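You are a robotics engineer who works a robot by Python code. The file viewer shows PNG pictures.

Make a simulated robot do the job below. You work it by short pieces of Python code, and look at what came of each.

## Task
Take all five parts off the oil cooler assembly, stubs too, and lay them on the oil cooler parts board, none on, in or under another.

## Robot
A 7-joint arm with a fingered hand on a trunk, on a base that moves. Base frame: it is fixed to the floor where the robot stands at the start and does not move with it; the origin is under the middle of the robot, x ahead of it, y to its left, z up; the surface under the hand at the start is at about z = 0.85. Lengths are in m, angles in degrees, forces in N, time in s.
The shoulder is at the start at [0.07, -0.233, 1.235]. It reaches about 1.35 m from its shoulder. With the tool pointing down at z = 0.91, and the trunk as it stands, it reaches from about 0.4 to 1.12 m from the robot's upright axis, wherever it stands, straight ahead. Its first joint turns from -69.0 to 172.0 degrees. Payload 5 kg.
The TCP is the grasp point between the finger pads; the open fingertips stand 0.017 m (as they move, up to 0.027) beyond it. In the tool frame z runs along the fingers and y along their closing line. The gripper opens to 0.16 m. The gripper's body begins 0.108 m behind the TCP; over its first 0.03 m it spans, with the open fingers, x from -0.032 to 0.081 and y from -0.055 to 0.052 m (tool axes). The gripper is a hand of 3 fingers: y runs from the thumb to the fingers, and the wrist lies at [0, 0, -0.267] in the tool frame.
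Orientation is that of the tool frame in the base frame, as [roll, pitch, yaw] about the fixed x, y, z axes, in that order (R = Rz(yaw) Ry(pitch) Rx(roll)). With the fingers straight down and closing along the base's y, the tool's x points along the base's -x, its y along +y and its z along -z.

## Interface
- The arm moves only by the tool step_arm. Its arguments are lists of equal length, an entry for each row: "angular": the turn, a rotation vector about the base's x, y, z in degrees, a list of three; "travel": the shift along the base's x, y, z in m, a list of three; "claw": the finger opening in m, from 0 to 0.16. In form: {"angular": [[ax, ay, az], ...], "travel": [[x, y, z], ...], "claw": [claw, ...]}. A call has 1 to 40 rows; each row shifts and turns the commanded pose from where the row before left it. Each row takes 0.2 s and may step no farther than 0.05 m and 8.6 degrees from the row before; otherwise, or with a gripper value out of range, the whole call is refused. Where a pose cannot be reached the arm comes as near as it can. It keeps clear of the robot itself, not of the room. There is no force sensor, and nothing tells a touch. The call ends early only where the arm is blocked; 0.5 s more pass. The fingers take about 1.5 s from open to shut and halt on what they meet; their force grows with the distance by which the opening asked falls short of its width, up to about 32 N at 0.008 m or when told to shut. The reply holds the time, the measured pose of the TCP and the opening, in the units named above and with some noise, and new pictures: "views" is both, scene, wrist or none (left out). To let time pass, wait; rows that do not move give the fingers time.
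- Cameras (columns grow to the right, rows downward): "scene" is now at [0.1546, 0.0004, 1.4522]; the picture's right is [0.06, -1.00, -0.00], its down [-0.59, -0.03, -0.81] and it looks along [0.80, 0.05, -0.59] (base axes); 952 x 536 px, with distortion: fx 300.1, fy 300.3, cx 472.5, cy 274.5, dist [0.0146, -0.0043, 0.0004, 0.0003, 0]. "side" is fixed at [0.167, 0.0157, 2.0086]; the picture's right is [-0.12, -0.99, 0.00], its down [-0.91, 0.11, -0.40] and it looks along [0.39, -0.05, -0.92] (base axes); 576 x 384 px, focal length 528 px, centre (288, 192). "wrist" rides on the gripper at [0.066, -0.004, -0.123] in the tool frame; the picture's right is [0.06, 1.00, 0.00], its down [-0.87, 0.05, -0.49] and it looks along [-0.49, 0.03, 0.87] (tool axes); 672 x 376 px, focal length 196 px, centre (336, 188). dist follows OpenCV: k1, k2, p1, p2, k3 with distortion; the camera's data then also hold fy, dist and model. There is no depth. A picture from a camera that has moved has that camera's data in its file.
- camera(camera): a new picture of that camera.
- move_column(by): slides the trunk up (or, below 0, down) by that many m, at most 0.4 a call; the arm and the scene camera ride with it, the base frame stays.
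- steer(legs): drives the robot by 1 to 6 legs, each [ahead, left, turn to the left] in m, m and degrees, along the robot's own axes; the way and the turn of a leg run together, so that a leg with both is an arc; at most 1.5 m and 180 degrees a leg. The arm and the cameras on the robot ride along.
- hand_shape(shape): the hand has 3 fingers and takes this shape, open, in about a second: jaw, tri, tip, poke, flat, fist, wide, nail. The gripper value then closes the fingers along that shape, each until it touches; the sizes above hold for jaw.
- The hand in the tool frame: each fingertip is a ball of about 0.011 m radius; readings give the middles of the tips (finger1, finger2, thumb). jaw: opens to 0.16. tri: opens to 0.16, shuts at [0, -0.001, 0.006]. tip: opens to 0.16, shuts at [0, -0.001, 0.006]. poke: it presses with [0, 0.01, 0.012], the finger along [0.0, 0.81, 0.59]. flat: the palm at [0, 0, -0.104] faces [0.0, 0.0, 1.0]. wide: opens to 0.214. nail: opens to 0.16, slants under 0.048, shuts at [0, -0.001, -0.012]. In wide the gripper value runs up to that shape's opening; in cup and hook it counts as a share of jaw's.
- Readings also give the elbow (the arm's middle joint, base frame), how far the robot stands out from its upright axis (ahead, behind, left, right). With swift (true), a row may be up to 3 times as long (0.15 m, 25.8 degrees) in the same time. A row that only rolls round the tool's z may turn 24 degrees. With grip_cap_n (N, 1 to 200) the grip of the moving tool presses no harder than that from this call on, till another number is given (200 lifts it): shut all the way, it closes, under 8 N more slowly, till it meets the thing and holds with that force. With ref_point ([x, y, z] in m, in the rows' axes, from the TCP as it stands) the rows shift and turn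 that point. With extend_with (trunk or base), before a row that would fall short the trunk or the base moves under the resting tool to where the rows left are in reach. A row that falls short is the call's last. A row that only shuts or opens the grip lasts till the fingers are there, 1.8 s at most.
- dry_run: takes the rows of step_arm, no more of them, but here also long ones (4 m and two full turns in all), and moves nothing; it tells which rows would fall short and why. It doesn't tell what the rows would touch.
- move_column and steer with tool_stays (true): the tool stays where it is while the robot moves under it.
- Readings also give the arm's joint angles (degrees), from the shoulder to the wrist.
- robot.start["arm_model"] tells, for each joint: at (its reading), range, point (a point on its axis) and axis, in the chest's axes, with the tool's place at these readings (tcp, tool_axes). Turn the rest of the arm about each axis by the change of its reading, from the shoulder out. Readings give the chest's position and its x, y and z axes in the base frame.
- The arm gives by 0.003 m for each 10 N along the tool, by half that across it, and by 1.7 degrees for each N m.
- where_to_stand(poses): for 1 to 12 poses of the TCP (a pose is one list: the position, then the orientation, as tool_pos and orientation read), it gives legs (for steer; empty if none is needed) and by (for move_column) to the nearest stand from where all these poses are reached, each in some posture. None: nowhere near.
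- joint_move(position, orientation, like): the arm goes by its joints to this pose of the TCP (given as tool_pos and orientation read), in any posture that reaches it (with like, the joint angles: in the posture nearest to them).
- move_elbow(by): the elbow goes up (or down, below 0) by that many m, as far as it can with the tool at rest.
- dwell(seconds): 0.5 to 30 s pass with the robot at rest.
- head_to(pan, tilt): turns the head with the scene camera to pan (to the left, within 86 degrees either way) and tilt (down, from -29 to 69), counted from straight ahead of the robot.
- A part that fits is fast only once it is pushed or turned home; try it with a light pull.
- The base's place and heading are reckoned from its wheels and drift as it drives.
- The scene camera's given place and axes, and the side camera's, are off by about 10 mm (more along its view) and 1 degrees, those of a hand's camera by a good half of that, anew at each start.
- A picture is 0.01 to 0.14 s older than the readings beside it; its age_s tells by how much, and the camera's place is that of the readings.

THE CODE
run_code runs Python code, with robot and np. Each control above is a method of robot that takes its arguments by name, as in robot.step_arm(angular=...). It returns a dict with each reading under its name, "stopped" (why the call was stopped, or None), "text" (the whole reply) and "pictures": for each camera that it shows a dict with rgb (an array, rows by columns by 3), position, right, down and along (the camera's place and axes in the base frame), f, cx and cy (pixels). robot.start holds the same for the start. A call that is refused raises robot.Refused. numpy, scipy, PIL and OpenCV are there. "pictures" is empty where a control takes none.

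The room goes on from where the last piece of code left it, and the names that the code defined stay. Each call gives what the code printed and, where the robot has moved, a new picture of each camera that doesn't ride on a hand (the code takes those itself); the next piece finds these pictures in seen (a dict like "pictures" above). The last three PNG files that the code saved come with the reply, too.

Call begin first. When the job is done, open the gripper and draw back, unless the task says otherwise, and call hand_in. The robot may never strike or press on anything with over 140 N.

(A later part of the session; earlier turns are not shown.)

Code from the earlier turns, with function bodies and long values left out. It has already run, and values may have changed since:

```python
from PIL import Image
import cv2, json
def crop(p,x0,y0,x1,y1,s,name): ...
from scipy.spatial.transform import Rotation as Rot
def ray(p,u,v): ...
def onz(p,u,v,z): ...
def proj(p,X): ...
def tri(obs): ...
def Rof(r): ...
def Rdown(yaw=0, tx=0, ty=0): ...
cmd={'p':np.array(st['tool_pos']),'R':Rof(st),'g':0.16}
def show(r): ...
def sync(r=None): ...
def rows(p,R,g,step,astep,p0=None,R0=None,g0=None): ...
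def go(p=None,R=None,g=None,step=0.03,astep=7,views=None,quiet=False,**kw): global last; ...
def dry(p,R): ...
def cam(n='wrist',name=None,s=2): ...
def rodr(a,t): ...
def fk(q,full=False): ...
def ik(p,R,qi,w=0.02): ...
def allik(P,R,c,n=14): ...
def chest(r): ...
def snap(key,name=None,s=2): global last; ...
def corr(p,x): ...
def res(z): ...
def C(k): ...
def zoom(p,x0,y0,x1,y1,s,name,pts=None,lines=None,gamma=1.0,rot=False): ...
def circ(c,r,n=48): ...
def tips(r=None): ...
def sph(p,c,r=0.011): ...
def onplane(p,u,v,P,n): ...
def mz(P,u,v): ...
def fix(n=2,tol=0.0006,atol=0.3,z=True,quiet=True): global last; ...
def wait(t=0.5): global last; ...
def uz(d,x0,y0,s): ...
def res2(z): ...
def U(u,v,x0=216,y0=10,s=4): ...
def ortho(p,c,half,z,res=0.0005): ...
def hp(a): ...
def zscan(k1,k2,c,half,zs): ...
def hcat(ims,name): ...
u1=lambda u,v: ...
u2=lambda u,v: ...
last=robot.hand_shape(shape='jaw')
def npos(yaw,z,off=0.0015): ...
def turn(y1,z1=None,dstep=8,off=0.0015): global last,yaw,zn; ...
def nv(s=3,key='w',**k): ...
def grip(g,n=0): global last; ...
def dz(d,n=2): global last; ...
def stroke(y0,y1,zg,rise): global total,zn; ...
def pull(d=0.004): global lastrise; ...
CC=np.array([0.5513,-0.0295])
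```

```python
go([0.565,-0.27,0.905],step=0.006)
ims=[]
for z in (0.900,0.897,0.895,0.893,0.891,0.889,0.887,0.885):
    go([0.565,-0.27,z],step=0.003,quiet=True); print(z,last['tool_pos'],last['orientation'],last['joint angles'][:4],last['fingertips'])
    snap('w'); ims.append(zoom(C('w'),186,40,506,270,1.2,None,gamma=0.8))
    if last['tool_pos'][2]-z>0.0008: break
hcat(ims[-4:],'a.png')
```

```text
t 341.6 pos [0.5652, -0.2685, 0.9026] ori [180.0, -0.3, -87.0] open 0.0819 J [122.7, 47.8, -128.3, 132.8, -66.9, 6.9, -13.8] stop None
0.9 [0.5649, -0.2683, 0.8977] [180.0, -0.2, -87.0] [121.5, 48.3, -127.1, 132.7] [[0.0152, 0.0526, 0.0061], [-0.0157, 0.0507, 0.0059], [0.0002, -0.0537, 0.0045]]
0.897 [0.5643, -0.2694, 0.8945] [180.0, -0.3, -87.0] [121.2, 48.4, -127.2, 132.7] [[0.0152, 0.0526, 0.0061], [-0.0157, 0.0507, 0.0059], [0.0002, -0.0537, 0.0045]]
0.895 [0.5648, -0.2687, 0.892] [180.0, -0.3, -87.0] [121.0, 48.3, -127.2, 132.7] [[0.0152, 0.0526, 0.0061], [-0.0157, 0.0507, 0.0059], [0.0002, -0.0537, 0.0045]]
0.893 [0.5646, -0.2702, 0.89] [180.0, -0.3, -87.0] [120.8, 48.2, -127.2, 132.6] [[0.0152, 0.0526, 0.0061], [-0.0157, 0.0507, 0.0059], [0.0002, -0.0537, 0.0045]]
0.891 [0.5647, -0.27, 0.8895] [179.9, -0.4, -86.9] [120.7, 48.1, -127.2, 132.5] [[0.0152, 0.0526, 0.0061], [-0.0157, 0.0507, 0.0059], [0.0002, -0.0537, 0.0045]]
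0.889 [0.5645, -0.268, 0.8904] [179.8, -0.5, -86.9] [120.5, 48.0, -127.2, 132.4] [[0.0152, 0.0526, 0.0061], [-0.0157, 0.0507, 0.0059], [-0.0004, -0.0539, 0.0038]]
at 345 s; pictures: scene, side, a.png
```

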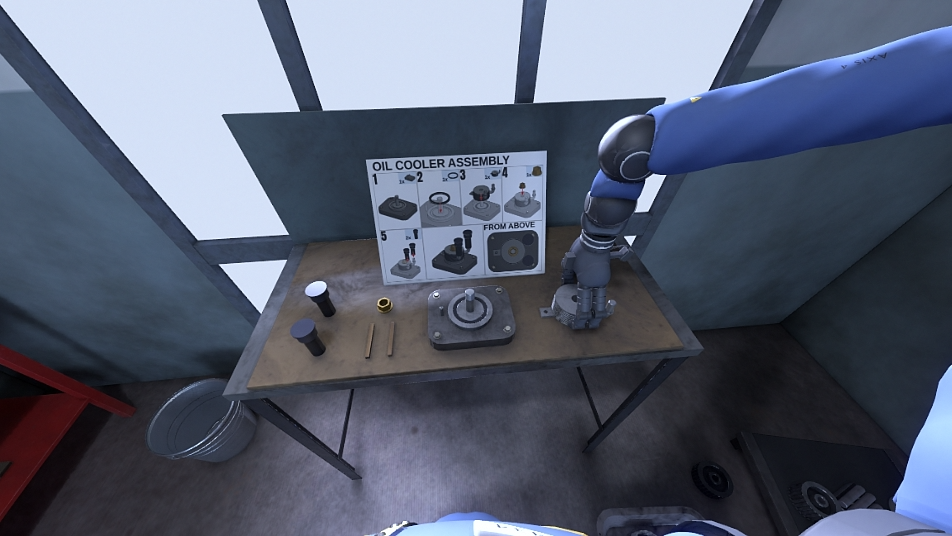

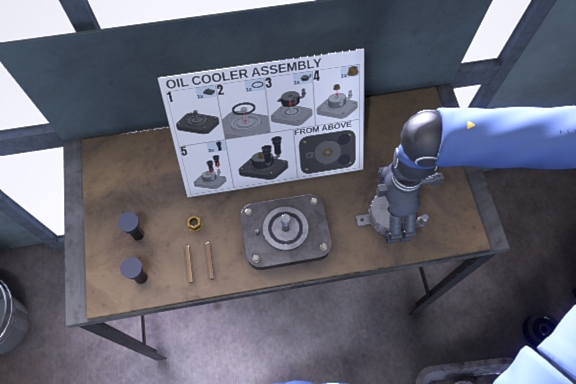

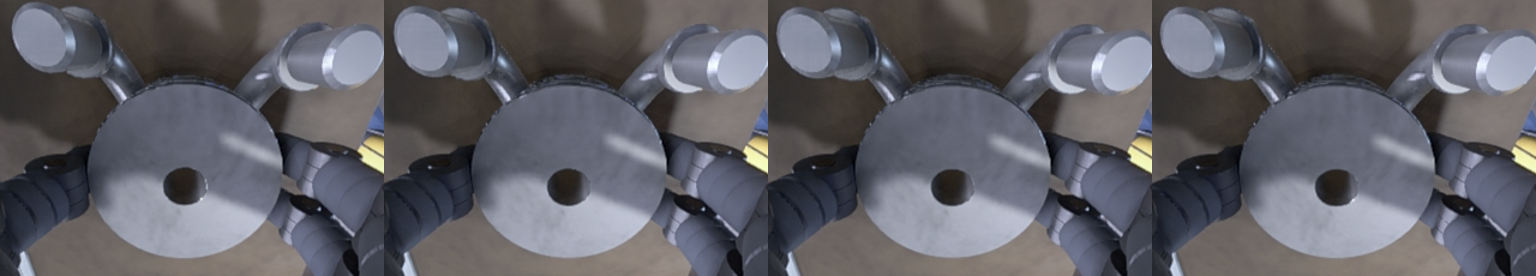

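```python
dz(0.002,1); grip(0.10); grip(0.118)
go([0.565,-0.27,1.02],step=0.015,quiet=True); wait(0.5); snap('c6')
zoom(C('c6'),166,20,506,330,2,'a.png',gamma=0.8)
go([0.552,-0.12,1.0],g=0.12,step=0.02,quiet=True)
go([0.552,-0.11,0.925],step=0.015); wait(0.5); snap('g2')
zoom(C('g2'),226,170,446,340,5,'b.png',gamma=0.8)
go([0.552,-0.03,0.935],step=0.015); wait(0.5); snap('g3')
zoom(C('g3'),226,70,446,260,5,'c.png',gamma=0.8)
```

```text
t 353.9 pos [0.5503, -0.1088, 0.9221] ori [-179.9, -0.2, -87.0] open 0.1185 J [119.3, 30.7, -118.8, 132.9, -64.3, 9.6, 5.0] stop None
t 355.9 pos [0.5508, -0.0281, 0.9308] ori [-179.9, -0.3, -87.0] open 0.1185 J [118.0, 22.4, -114.6, 129.6, -64.2, 11.5, 11.2] stop None
at 356 s; pictures: scene, side, a.png, b.png, c.png
```

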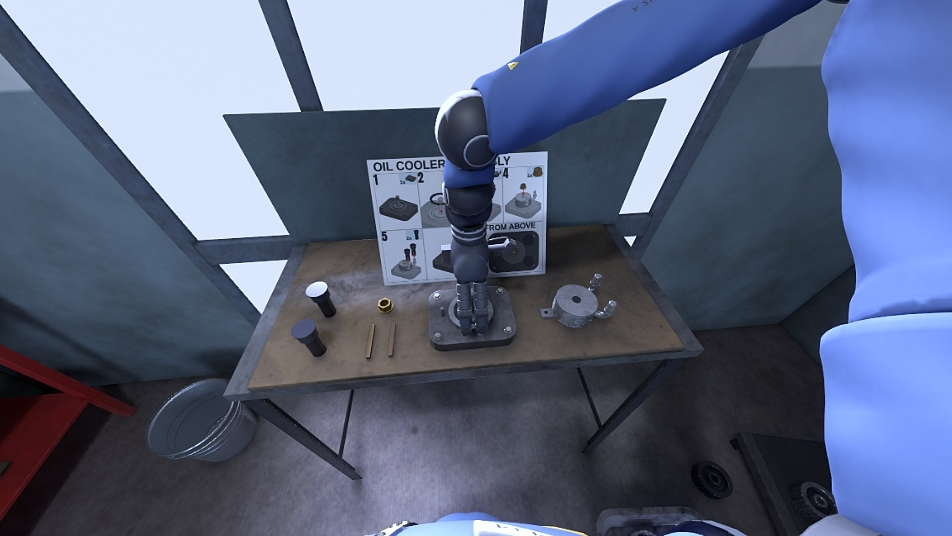

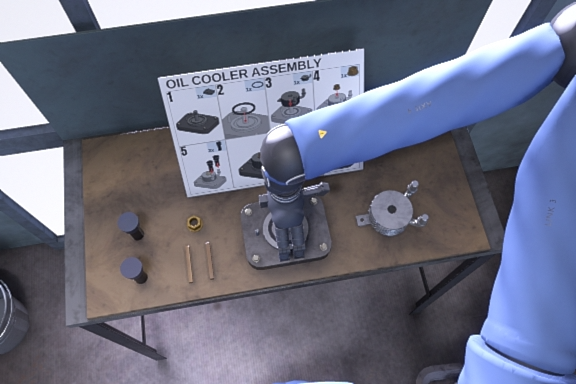

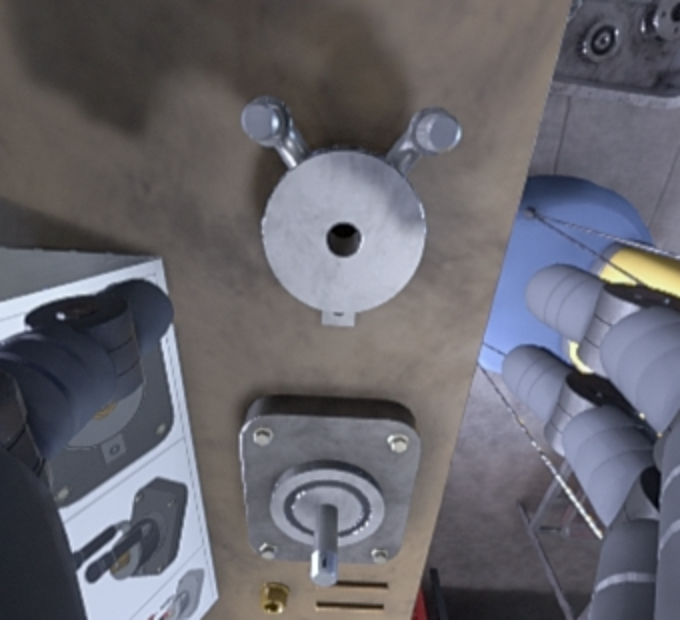

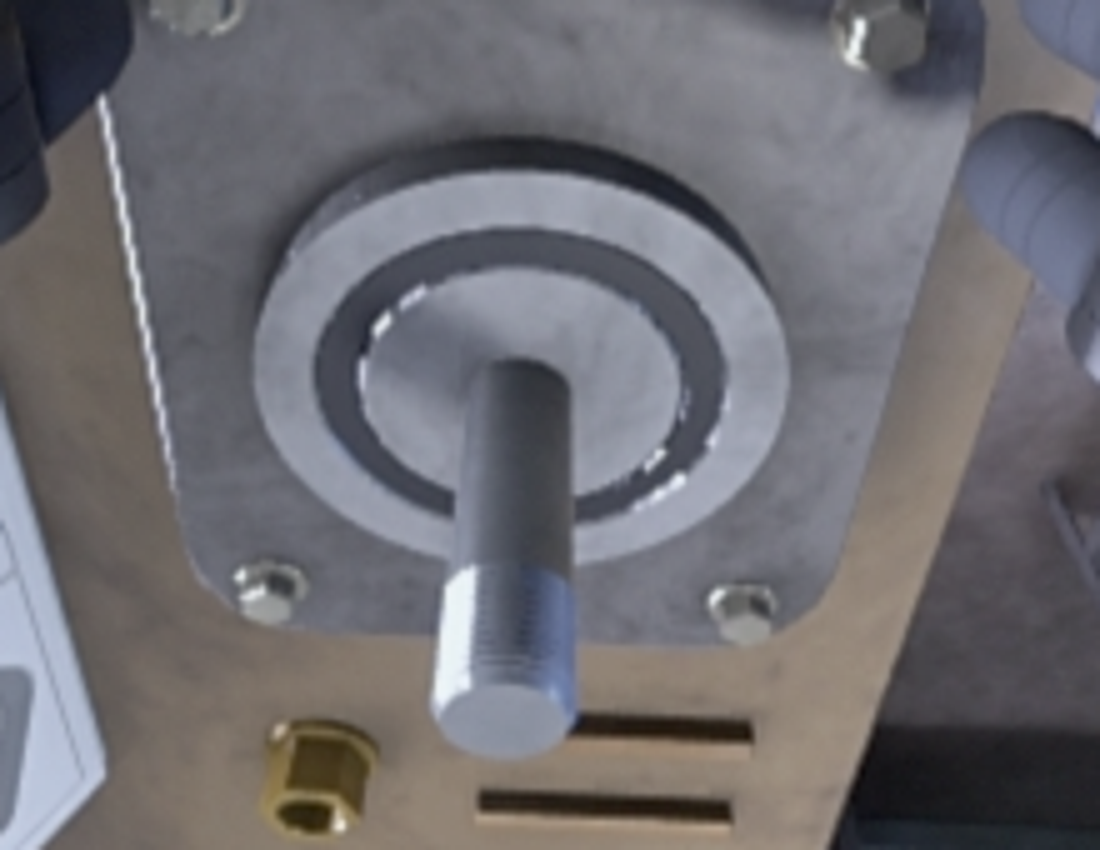

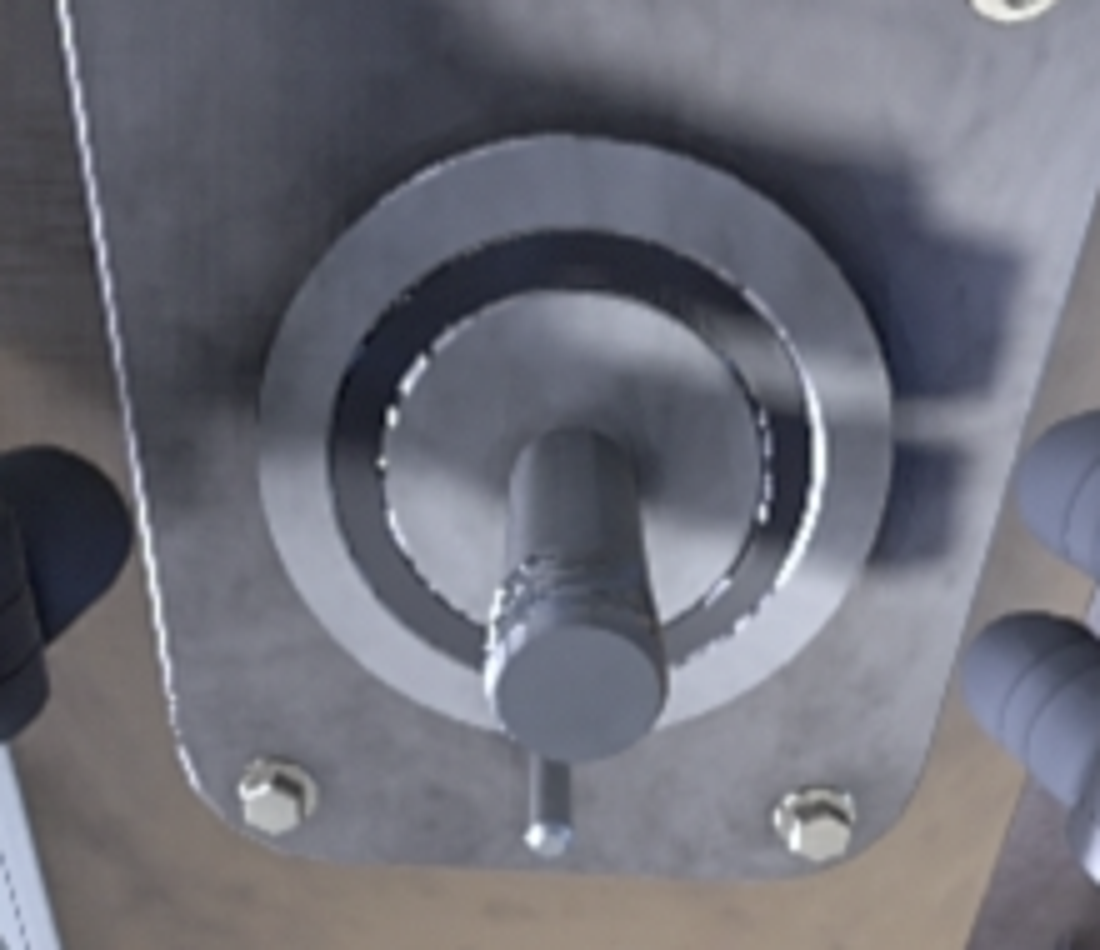

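```python
a=ortho(C('g3'),CC,0.055,0.901,0.000125); a=(255*np.clip(a/200.,0,1)**0.7).astype(np.uint8); Image.fromarray(a).save('a.png')
go([0.552,-0.03,1.0],step=0.02,quiet=True)
def Rtilt(t,yaw=93): 
    return Rdown(yaw)*Rot.from_euler('y',-t,degrees=True)
print(Rtilt(55).as_matrix(), Rtilt(55).apply([0.059,0,-0.113]),Rtilt(55).apply([0.095,0,-0.125]))
go([0.552,-0.04,1.0],Rtilt(55),g=0.15)
go([0.552,-0.04,0.945],step=0.01); wait(0.5); snap('g4')
zoom(C('g4'),236,60,436,200,6,'b.png',gamma=0.7)
```

```text
[[ 0.03   -0.9986 -0.0429]
 [-0.5728 -0.0523  0.818 ]
 [-0.8192  0.     -0.5736]] [ 0.0066 -0.1262  0.0165] [ 0.0082 -0.1567 -0.0061]
t 359.9 pos [0.5523, -0.0385, 0.9975] ori [-179.9, 54.9, -87.0] open 0.1503 J [102.4, 60.9, -109.3, 133.5, -27.4, 16.3, -14.1] stop None
t 361.5 pos [0.5516, -0.0391, 0.9419] ori [-179.9, 55.0, -87.1] open 0.1503 J [97.9, 60.1, -112.0, 132.1, -25.0, 13.6, -19.5] stop None
at 362 s; pictures: scene, side, a.png, b.png
```

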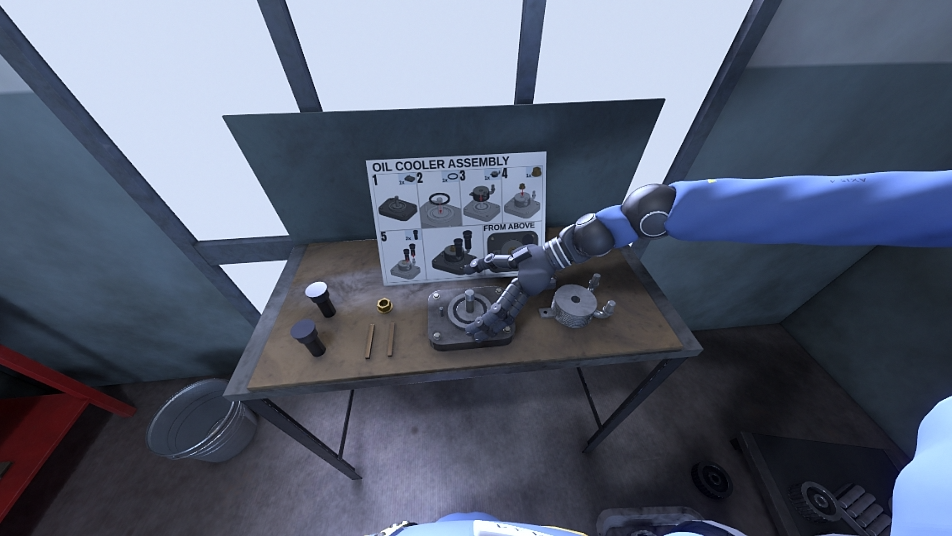

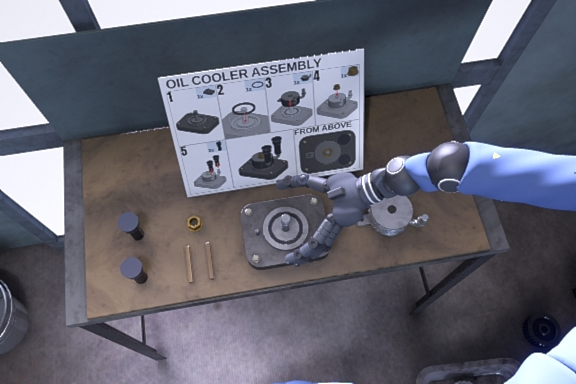

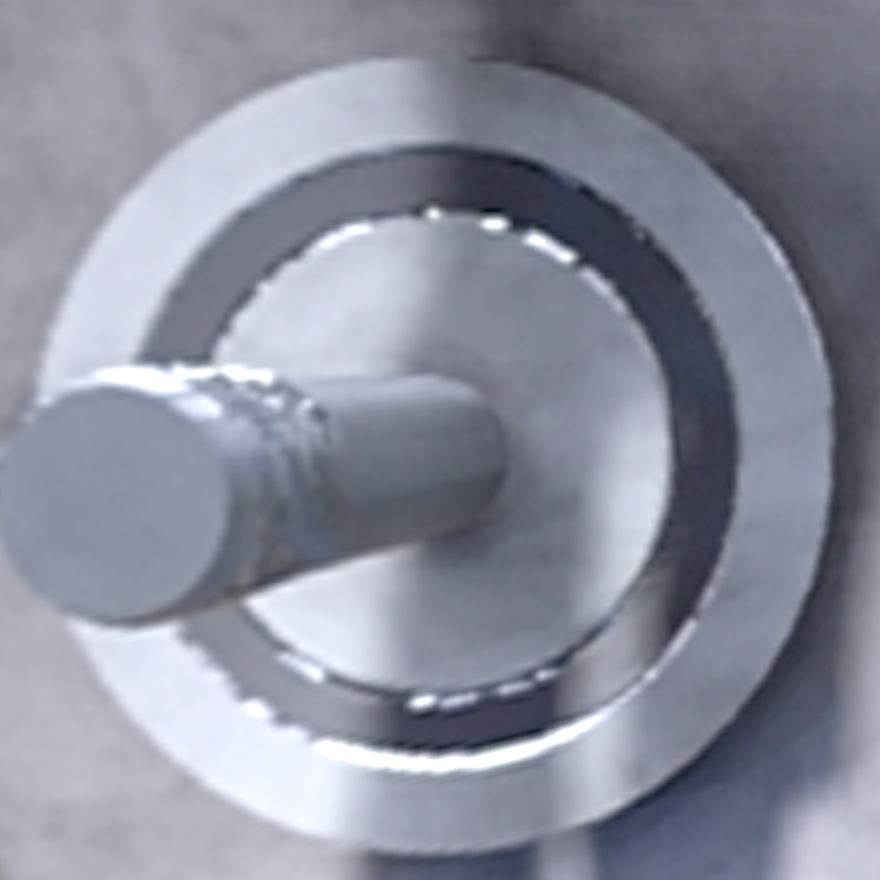

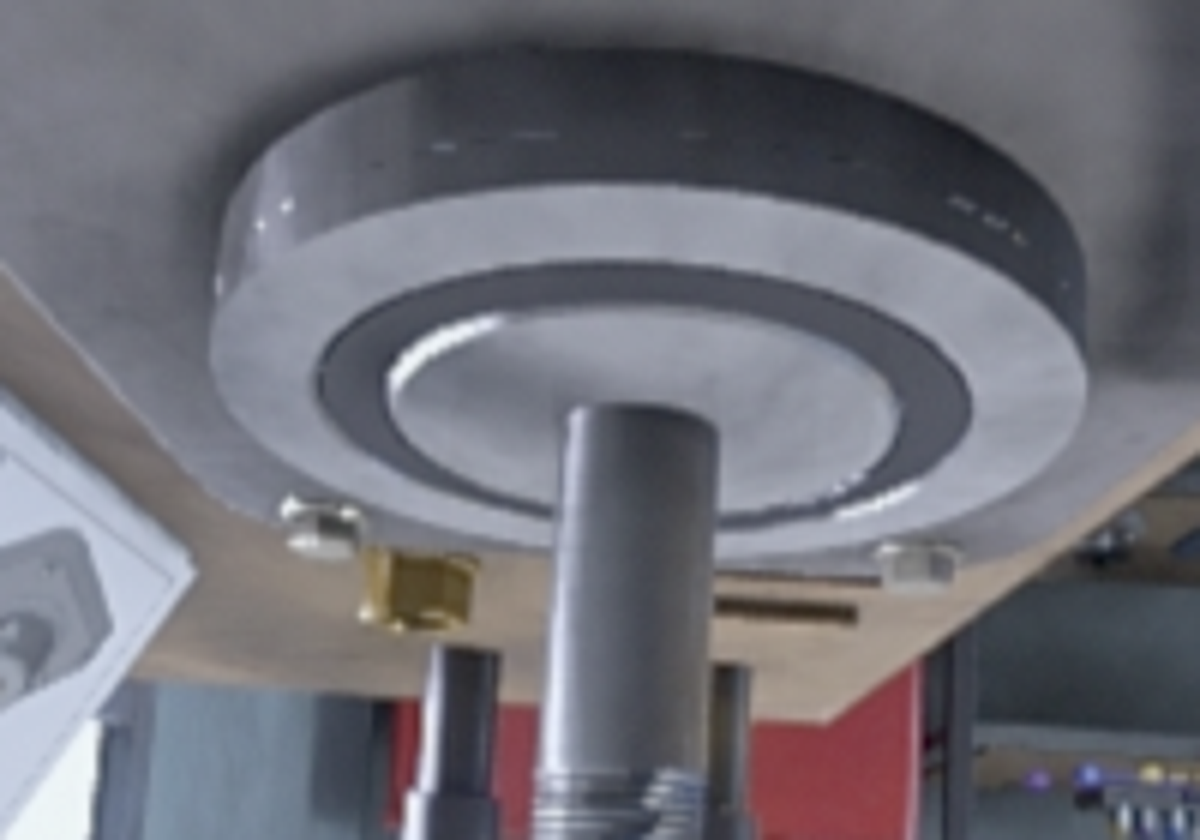

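```python
go([0.552,-0.04,1.02],step=0.015,quiet=True)
go([0.56,-0.02,1.06],Rdown(45),quiet=True)
print(tri([(C('b'),741/2,595/2),(C('c'),601/2,607/2)]))
Rs=Rdown(3)*Rot.from_euler('y',-30,degrees=True)
go([0.62,0.03,1.08],Rs); wait(0.5); snap('sh1','a.png')
```

```text
(array([0.7765, 0.0352, 1.0449]), [0.0002, 0.0002])
t 369.6 pos [0.6198, 0.0309, 1.0754] ori [-180.0, 29.7, -177.2] open 0.1503 J [130.3, 15.6, -108.4, 132.8, -70.6, -3.5, 112.6] stop None
at 370 s; pictures: scene, side, a.png
```

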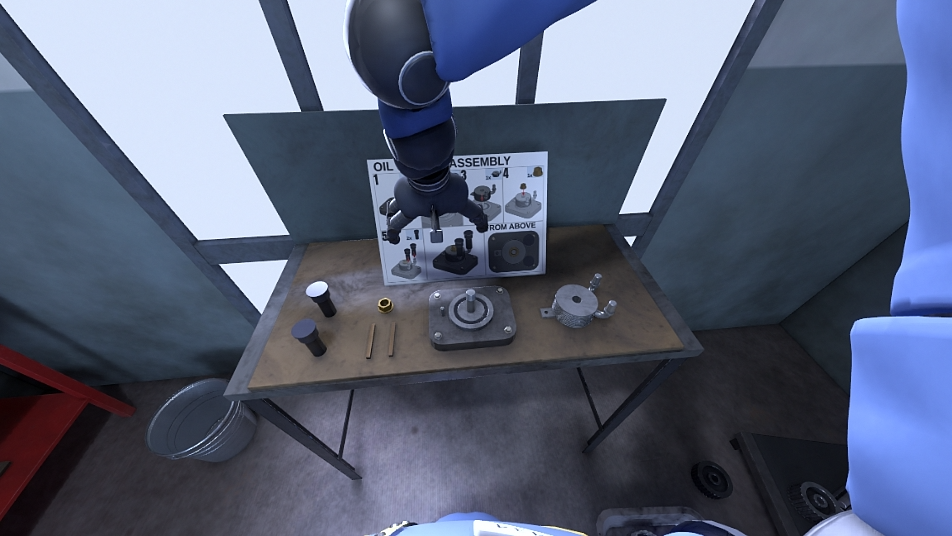

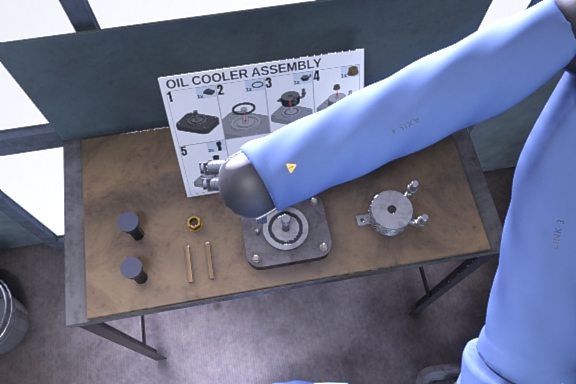

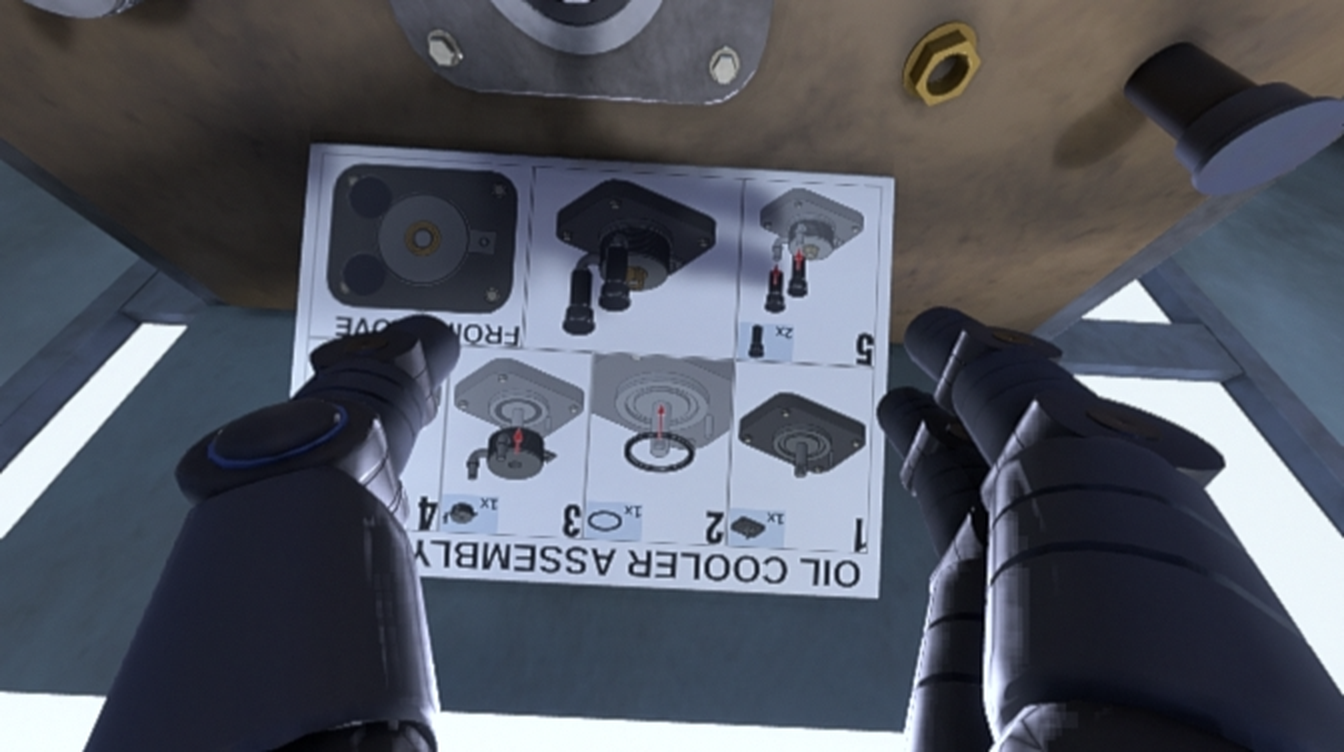

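```python
go([0.715,0.02,1.06],Rs,step=0.02); wait(0.5); snap('sh2')
zoom(C('sh2'),186,80,486,290,4.5,'a.png',rot=True,gamma=0.9)
go([0.72,-0.07,1.06],Rs,step=0.02); wait(0.5); snap('sh3')
zoom(C('sh3'),236,90,436,270,6,'b.png',rot=True,gamma=0.9)
go([0.6,-0.03,1.1],Rdown(3))
```

```text
t 371.7 pos [0.7139, 0.0215, 1.0563] ori [-180.0, 29.7, -177.2] open 0.1503 J [126.0, 18.0, -112.7, 122.9, -68.0, -6.4, 100.0] stop None
t 373.8 pos [0.7195, -0.0704, 1.0564] ori [-180.0, 29.7, -177.2] open 0.1503 J [126.9, 28.2, -115.5, 127.0, -67.1, -8.2, 93.2] stop None
t 376.4 pos [0.6005, -0.029, 1.0973] ori [-179.9, -0.4, -177.2] open 0.1503 J [128.7, 24.7, -108.6, 120.8, -70.8, 29.3, 92.5] stop None
at 376 s; pictures: scene, side, a.png, b.png
```

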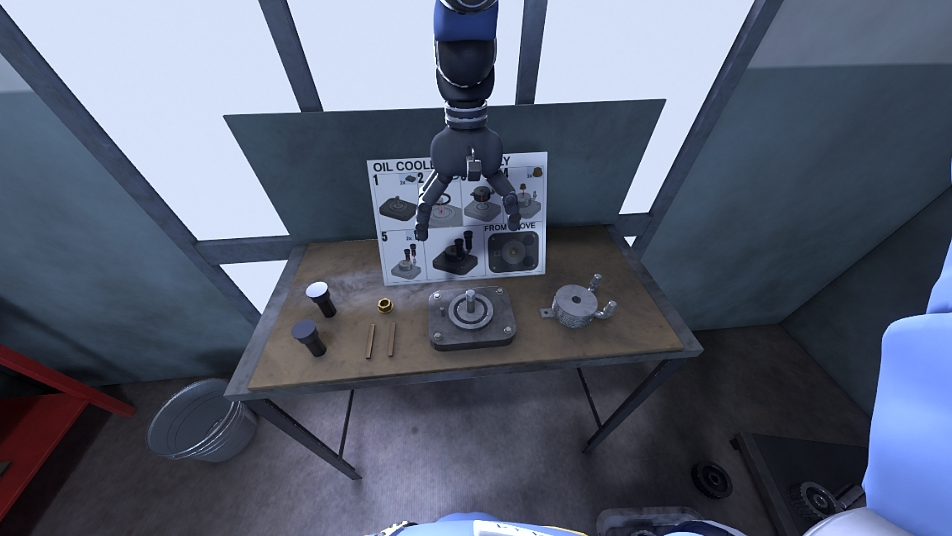

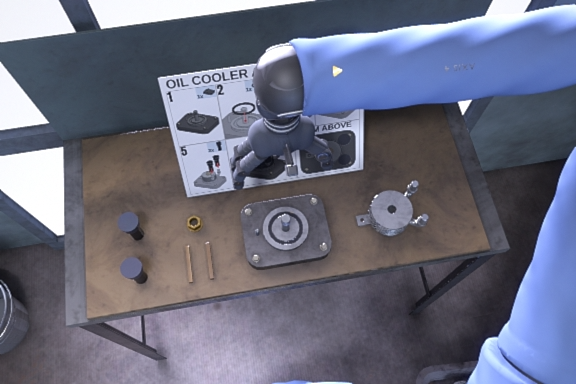

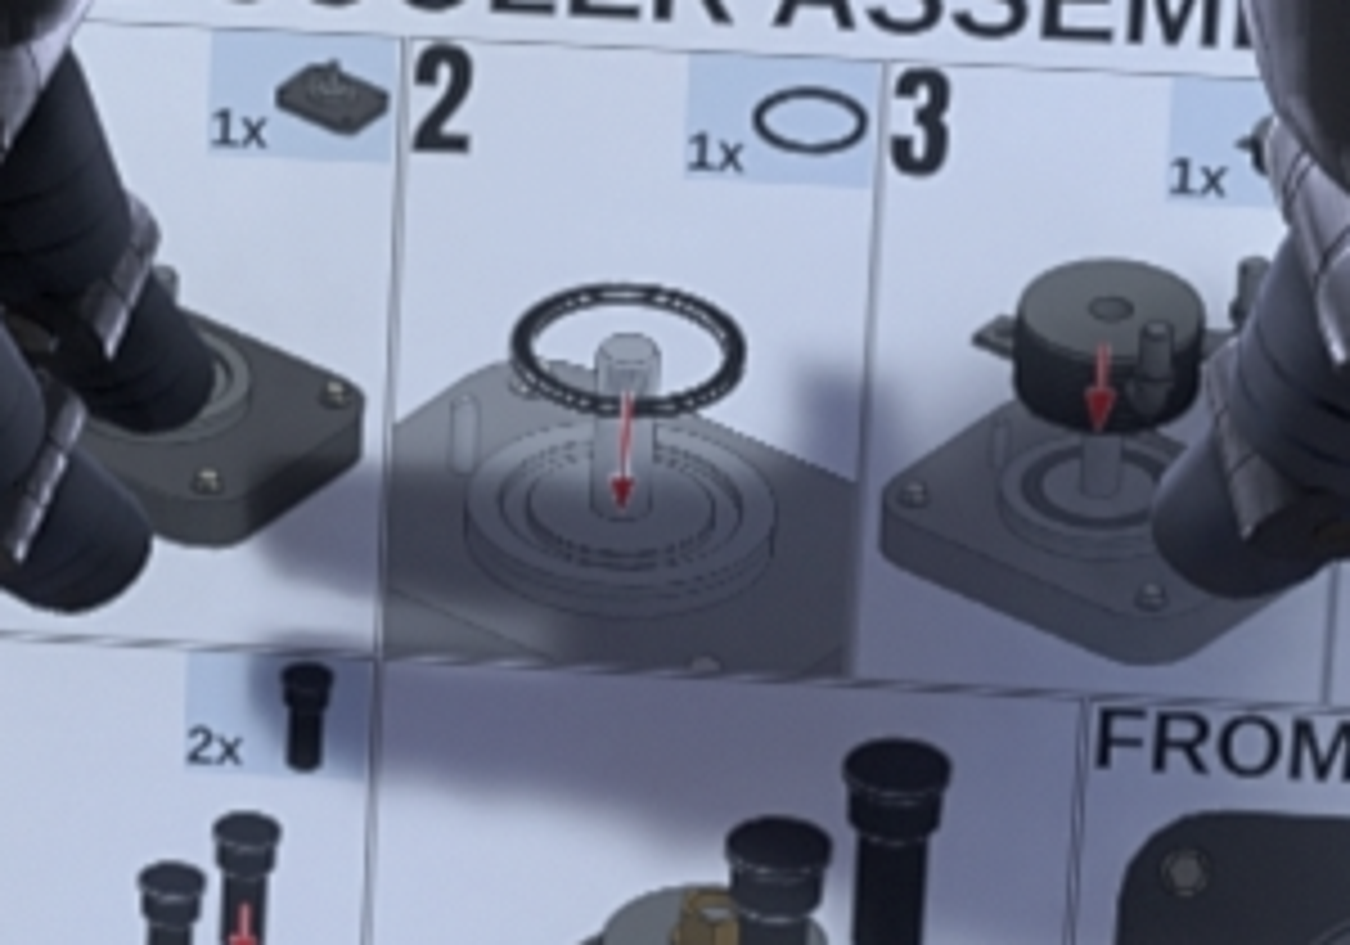

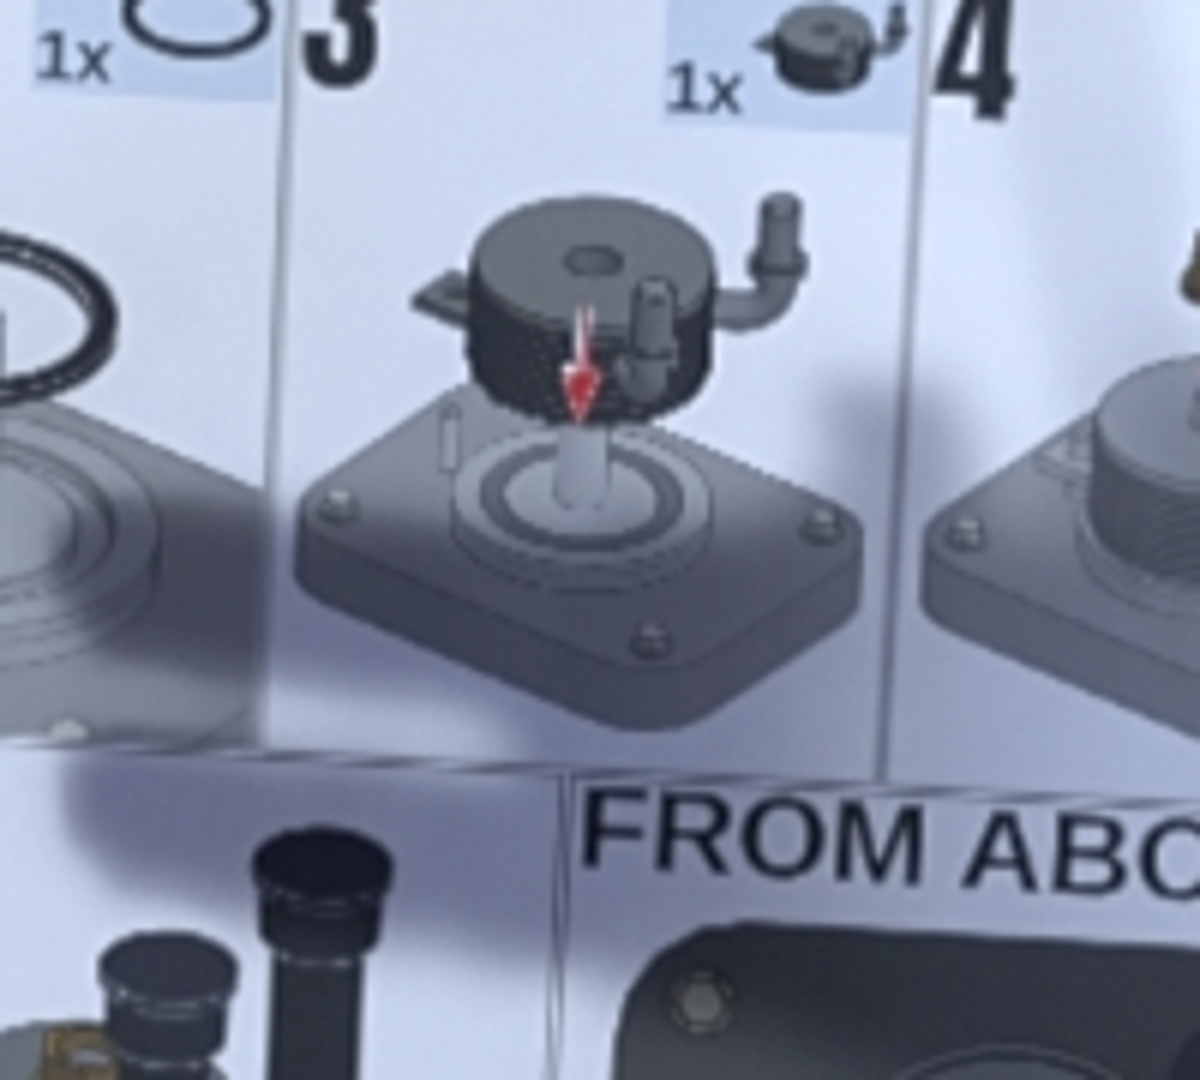

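```python
a=ortho(C('g4'),CC,0.055,0.901,0.000125); a=(255*np.clip(a/200.,0,1)**0.8).astype(np.uint8); Image.fromarray(a).save('a.png')
print(C('g4')['position'])
qn=np.array(last['joint angles'])
c,A=chest(last)
for P in [(0.33,0,1.42),(0.36,0,1.40),(0.33,0.0,1.35)]:
  for t in (45,70,90):
    R=Rot.from_euler('x',t,degrees=True)*Rdown(0)
    q,e,m=ik(A.T@(np.array(P)-c),A.T@R.as_matrix(),qn); print(P,t,q.round(),round(e,3),round(m))
```

```text
[ 0.5628 -0.165   0.96  ]
(0.33, 0, 1.42) 45 [124.  52. -55. 138. -51.  45. 135.] 0.0 6
(0.33, 0, 1.42) 70 [139.  68. -89. 144. -15.  32. 135.] 0.174 0
(0.33, 0, 1.42) 90 [116.  70. -78. 144.  -4.  29. 125.] 0.528 0
(0.36, 0, 1.4) 45 [123.  53. -59. 138. -51.  43. 130.] 0.0 6
(0.36, 0, 1.4) 70 [134.  68. -89. 144. -16.  30. 129.] 0.126 0
(0.36, 0, 1.4) 90 [110.  71. -78. 144.  -4.  27. 120.] 0.438 0
(0.33, 0.0, 1.35) 45 [140.  58. -83. 144. -34.  40. 134.] 0.039 0
(0.33, 0.0, 1.35) 70 [ 144.   66. -106.  144.  -10.   35.  126.] 0.47 0
(0.33, 0.0, 1.35) 90 [105.  70. -80. 144.  -4.  33. 114.] 0.743 0
at 376 s; pictures: a.png
```

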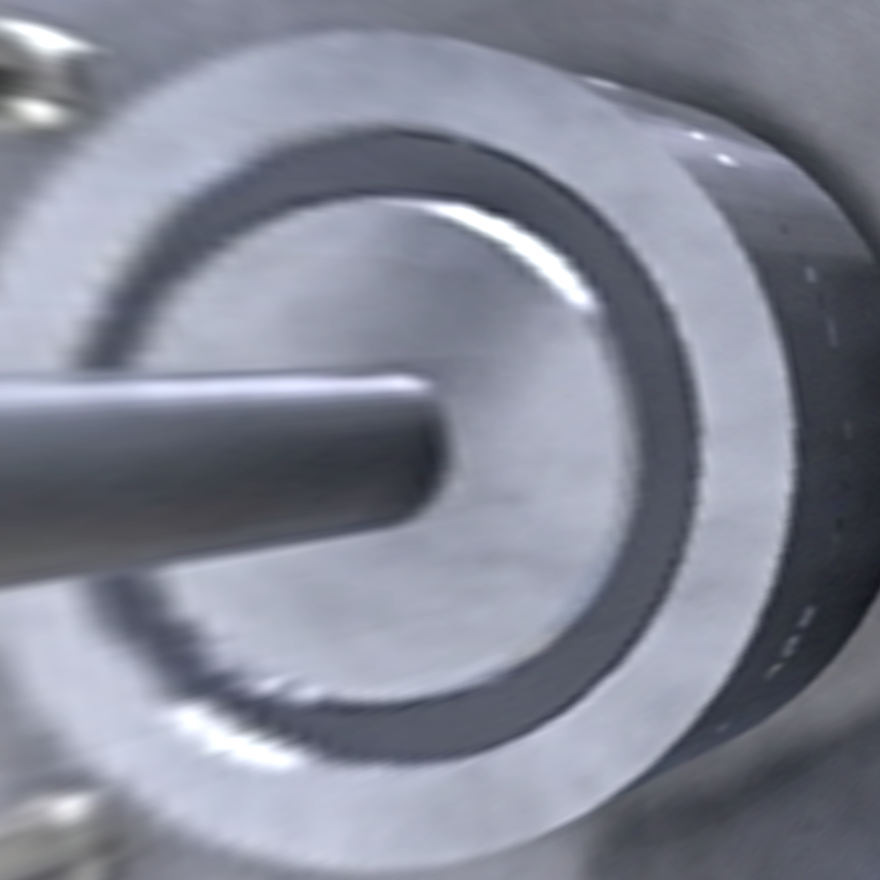

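```python
Rv=Rot.from_euler('x',40,degrees=True)*Rdown(0)
dry([0.5,-0.03,1.3],Rdown(0))
go([0.5,-0.03,1.3],Rdown(0),g=0.075,quiet=True)
dry([0.37,0.0,1.42],Rv)
go([0.37,0.0,1.42],Rv)
r=robot.head_to(pan=0,tilt=5)
def prof(x=0.0,res=0.0002,yr=(-0.07,0.07),zr=(-0.06,0.03)):
    S=cam('scene'); P=np.array(last['tool_pos']); Rr=Rof(last)
    n=np.arange(yr[0],yr[1],res); m=np.arange(zr[0],zr[1],res); Yg,Zg=np.meshgrid(-n,m)
    X=P+Rr.apply(np.stack([x+0*Yg.ravel(),Yg.ravel(),Zg.ravel()],1)); uv=proj(S,X).reshape(*Yg.shape,2).astype(np.float32)-0.5
    a=cv2.remap(S['rgb'],uv[...,0],uv[...,1],cv2.INTER_CUBIC); return (255*(a/255.)**0.6).astype(np.uint8)
ims=[]
for sh,g in (('jaw',0.075),('jaw',0.03),('nail',0.075),('nail',0.045)):
    if last['shape']!=sh: last=robot.hand_shape(shape=sh)
    grip(g); wait(0.5); print(sh,last['opening'],last['fingertips']); ims.append(prof())
Image.fromarray(np.vstack([np.hstack(ims[:2]),np.hstack(ims[2:])])).save('a.png')
```

```text
every row is in reach
fingertips at the last pose, as now bent (base frame): [[0.485, 0.057, 1.289], [0.515, 0.056, 1.29], [0.499, -0.116, 1.292]]
every row is in reach
fingertips at the last pose, as now bent (base frame): [[0.355, 0.041, 1.442], [0.385, 0.041, 1.442], [0.369, -0.034, 1.381]]
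t 380.1 pos [0.3696, 0.0, 1.4164] ori [140.2, 0.1, -180.0] open 0.0748 J [143.6, 51.7, -82.5, 133.6, -41.6, 48.1, 129.6] stop None
jaw 0.0748 [[0.0146, 0.0482, 0.0059], [-0.0153, 0.0477, 0.0059], [0.0002, -0.05, 0.005]]
jaw 0.0304 [[0.0146, 0.0263, 0.0062], [-0.0153, 0.0253, 0.0065], [-0.0005, -0.0275, 0.0047]]
nail 0.075 [[0.0148, 0.0474, 0.0065], [-0.0151, 0.0479, 0.0061], [0.0005, -0.0497, 0.0054]]
nail 0.0472 [[0.015, 0.0325, -0.0123], [-0.0152, 0.0339, -0.012], [0.0004, -0.0345, -0.0126]]
at 390 s; pictures: scene, side, a.png
```

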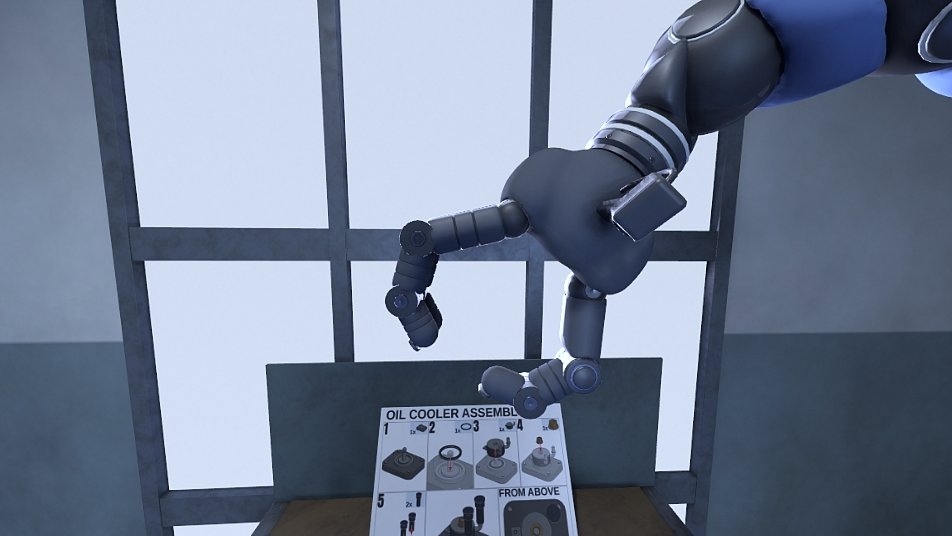

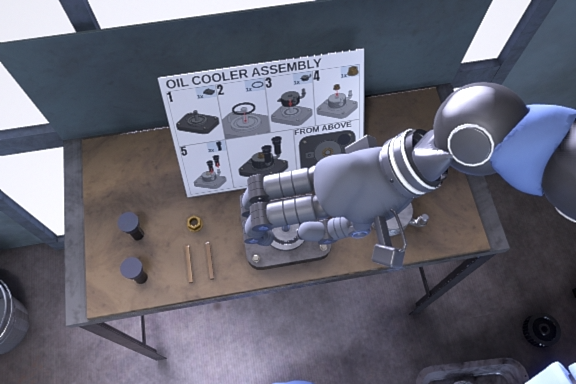

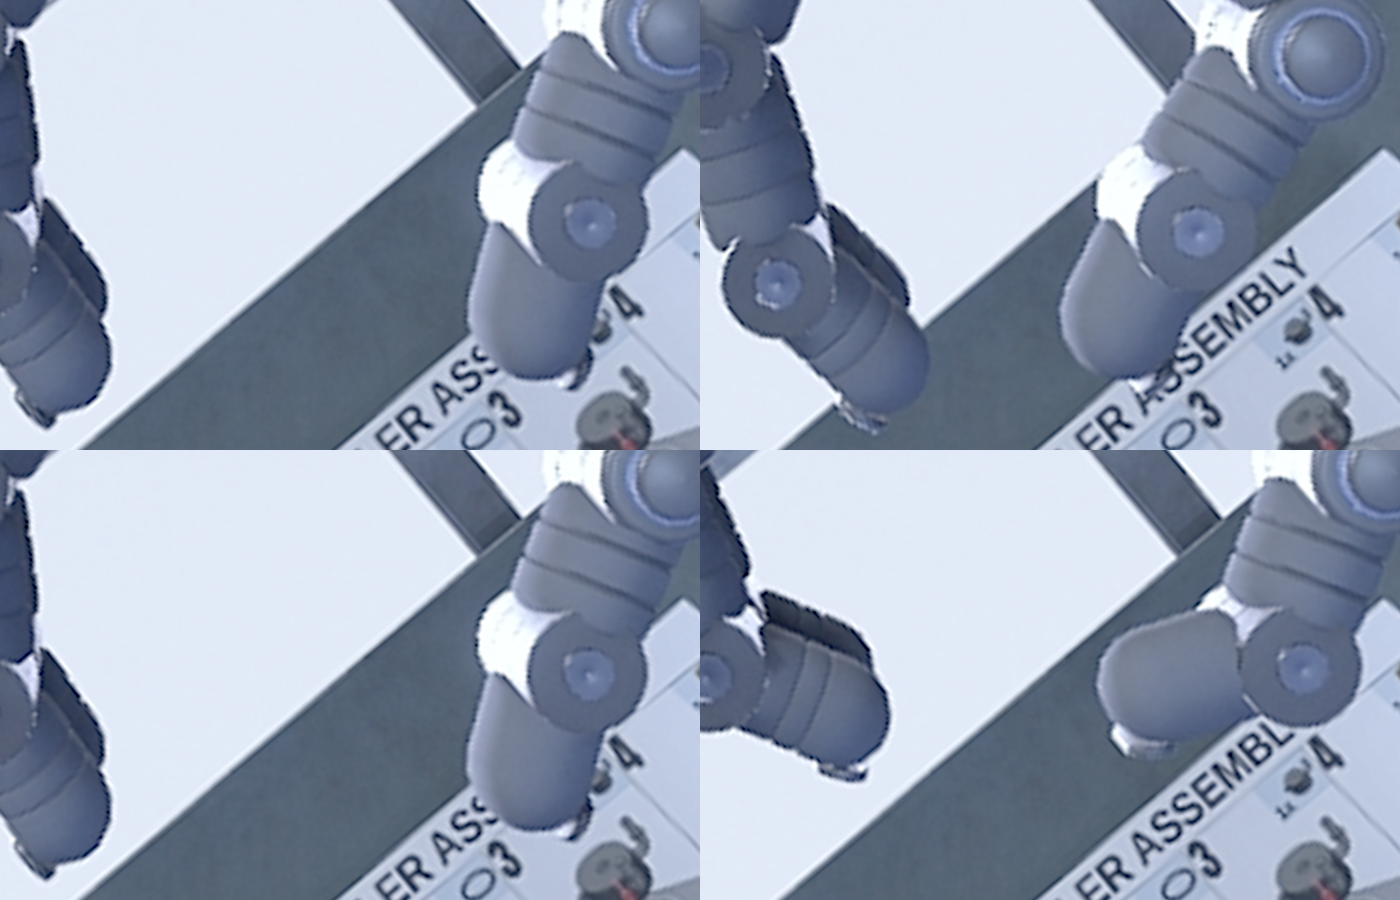

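```python
last=robot.hand_shape(shape='jaw'); cmd['g']=0.16
go([0.5,-0.03,1.3],Rdown(0),g=0.075,quiet=True)
r=robot.head_to(pan=-3,tilt=45)
go([0.552,-0.03,1.02],Rdown(93),g=0.056,step=0.035,quiet=True)
BC=np.array([0.5505,-0.0298])
go([BC[0]-0.003,BC[1],0.945],step=0.015); wait(0.5); snap('r1')
zb=0.903
def rv(key='w',s=4,name=None,ov=True):
    snap(key); return zoom(C(key),226,70,446,260,s,name,lines=[circ(np.r_[BC,zb],0.0382),circ(np.r_[BC,zb],0.049)] if ov else None,gamma=0.75)
rv('r1',name='a.png')
go([BC[0]-0.003,BC[1],0.932],step=0.005)
for z in (0.929,0.927,0.925,0.923,0.921,0.919):
    go([BC[0]-0.003,BC[1],z],step=0.003,quiet=True); print(z,last['tool_pos'],last['orientation'],last['opening'],last['fingertips'])
    if last['tool_pos'][2]-z>0.0005: break
rv(name='b.png'); zoom(cam('scene'),420,260,520,350,9,'c.png',gamma=0.7)
```

```text
t 398.7 pos [0.5456, -0.0299, 0.9413] ori [-179.9, -0.2, -87.3] open 0.0554 J [126.4, 19.0, -123.3, 130.6, -53.8, 14.0, 13.1] stop None
t 400.2 pos [0.5466, -0.0298, 0.9294] ori [-179.9, -0.2, -87.3] open 0.0554 J [125.1, 18.7, -123.8, 130.4, -53.7, 12.5, 13.1] stop None
0.929 [0.5456, -0.0292, 0.9272] [-179.9, -0.2, -87.3] 0.0554 [[0.015, 0.0375, 0.0052], [-0.0147, 0.0378, 0.0068], [-0.0001, -0.0402, 0.0057]]
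0.927 [0.5449, -0.0298, 0.9247] [-179.9, -0.2, -87.3] 0.0554 [[0.015, 0.0375, 0.0052], [-0.0147, 0.0378, 0.0068], [-0.0001, -0.0402, 0.0057]]
0.925 [0.5462, -0.0294, 0.9215] [180.0, -0.2, -87.3] 0.0554 [[0.015, 0.0375, 0.0052], [-0.0147, 0.0378, 0.0068], [-0.0001, -0.0402, 0.0057]]
0.923 [0.5452, -0.0291, 0.9205] [180.0, -0.1, -87.3] 0.0559 [[0.015, 0.0375, 0.0052], [-0.0156, 0.037, 0.0059], [-0.0001, -0.0402, 0.0057]]
0.921 [0.5452, -0.029, 0.9201] [179.8, -0.1, -87.1] 0.0557 [[0.015, 0.0375, 0.0052], [-0.0156, 0.037, 0.0059], [-0.0001, -0.0402, 0.0057]]
0.919 [0.5456, -0.029, 0.9195] [179.9, -0.1, -87.2] 0.0568 [[0.0157, 0.0387, 0.0059], [-0.0156, 0.037, 0.0059], [-0.0002, -0.0385, 0.0047]]
at 403 s; pictures: scene, side, a.png, b.png, c.png
```

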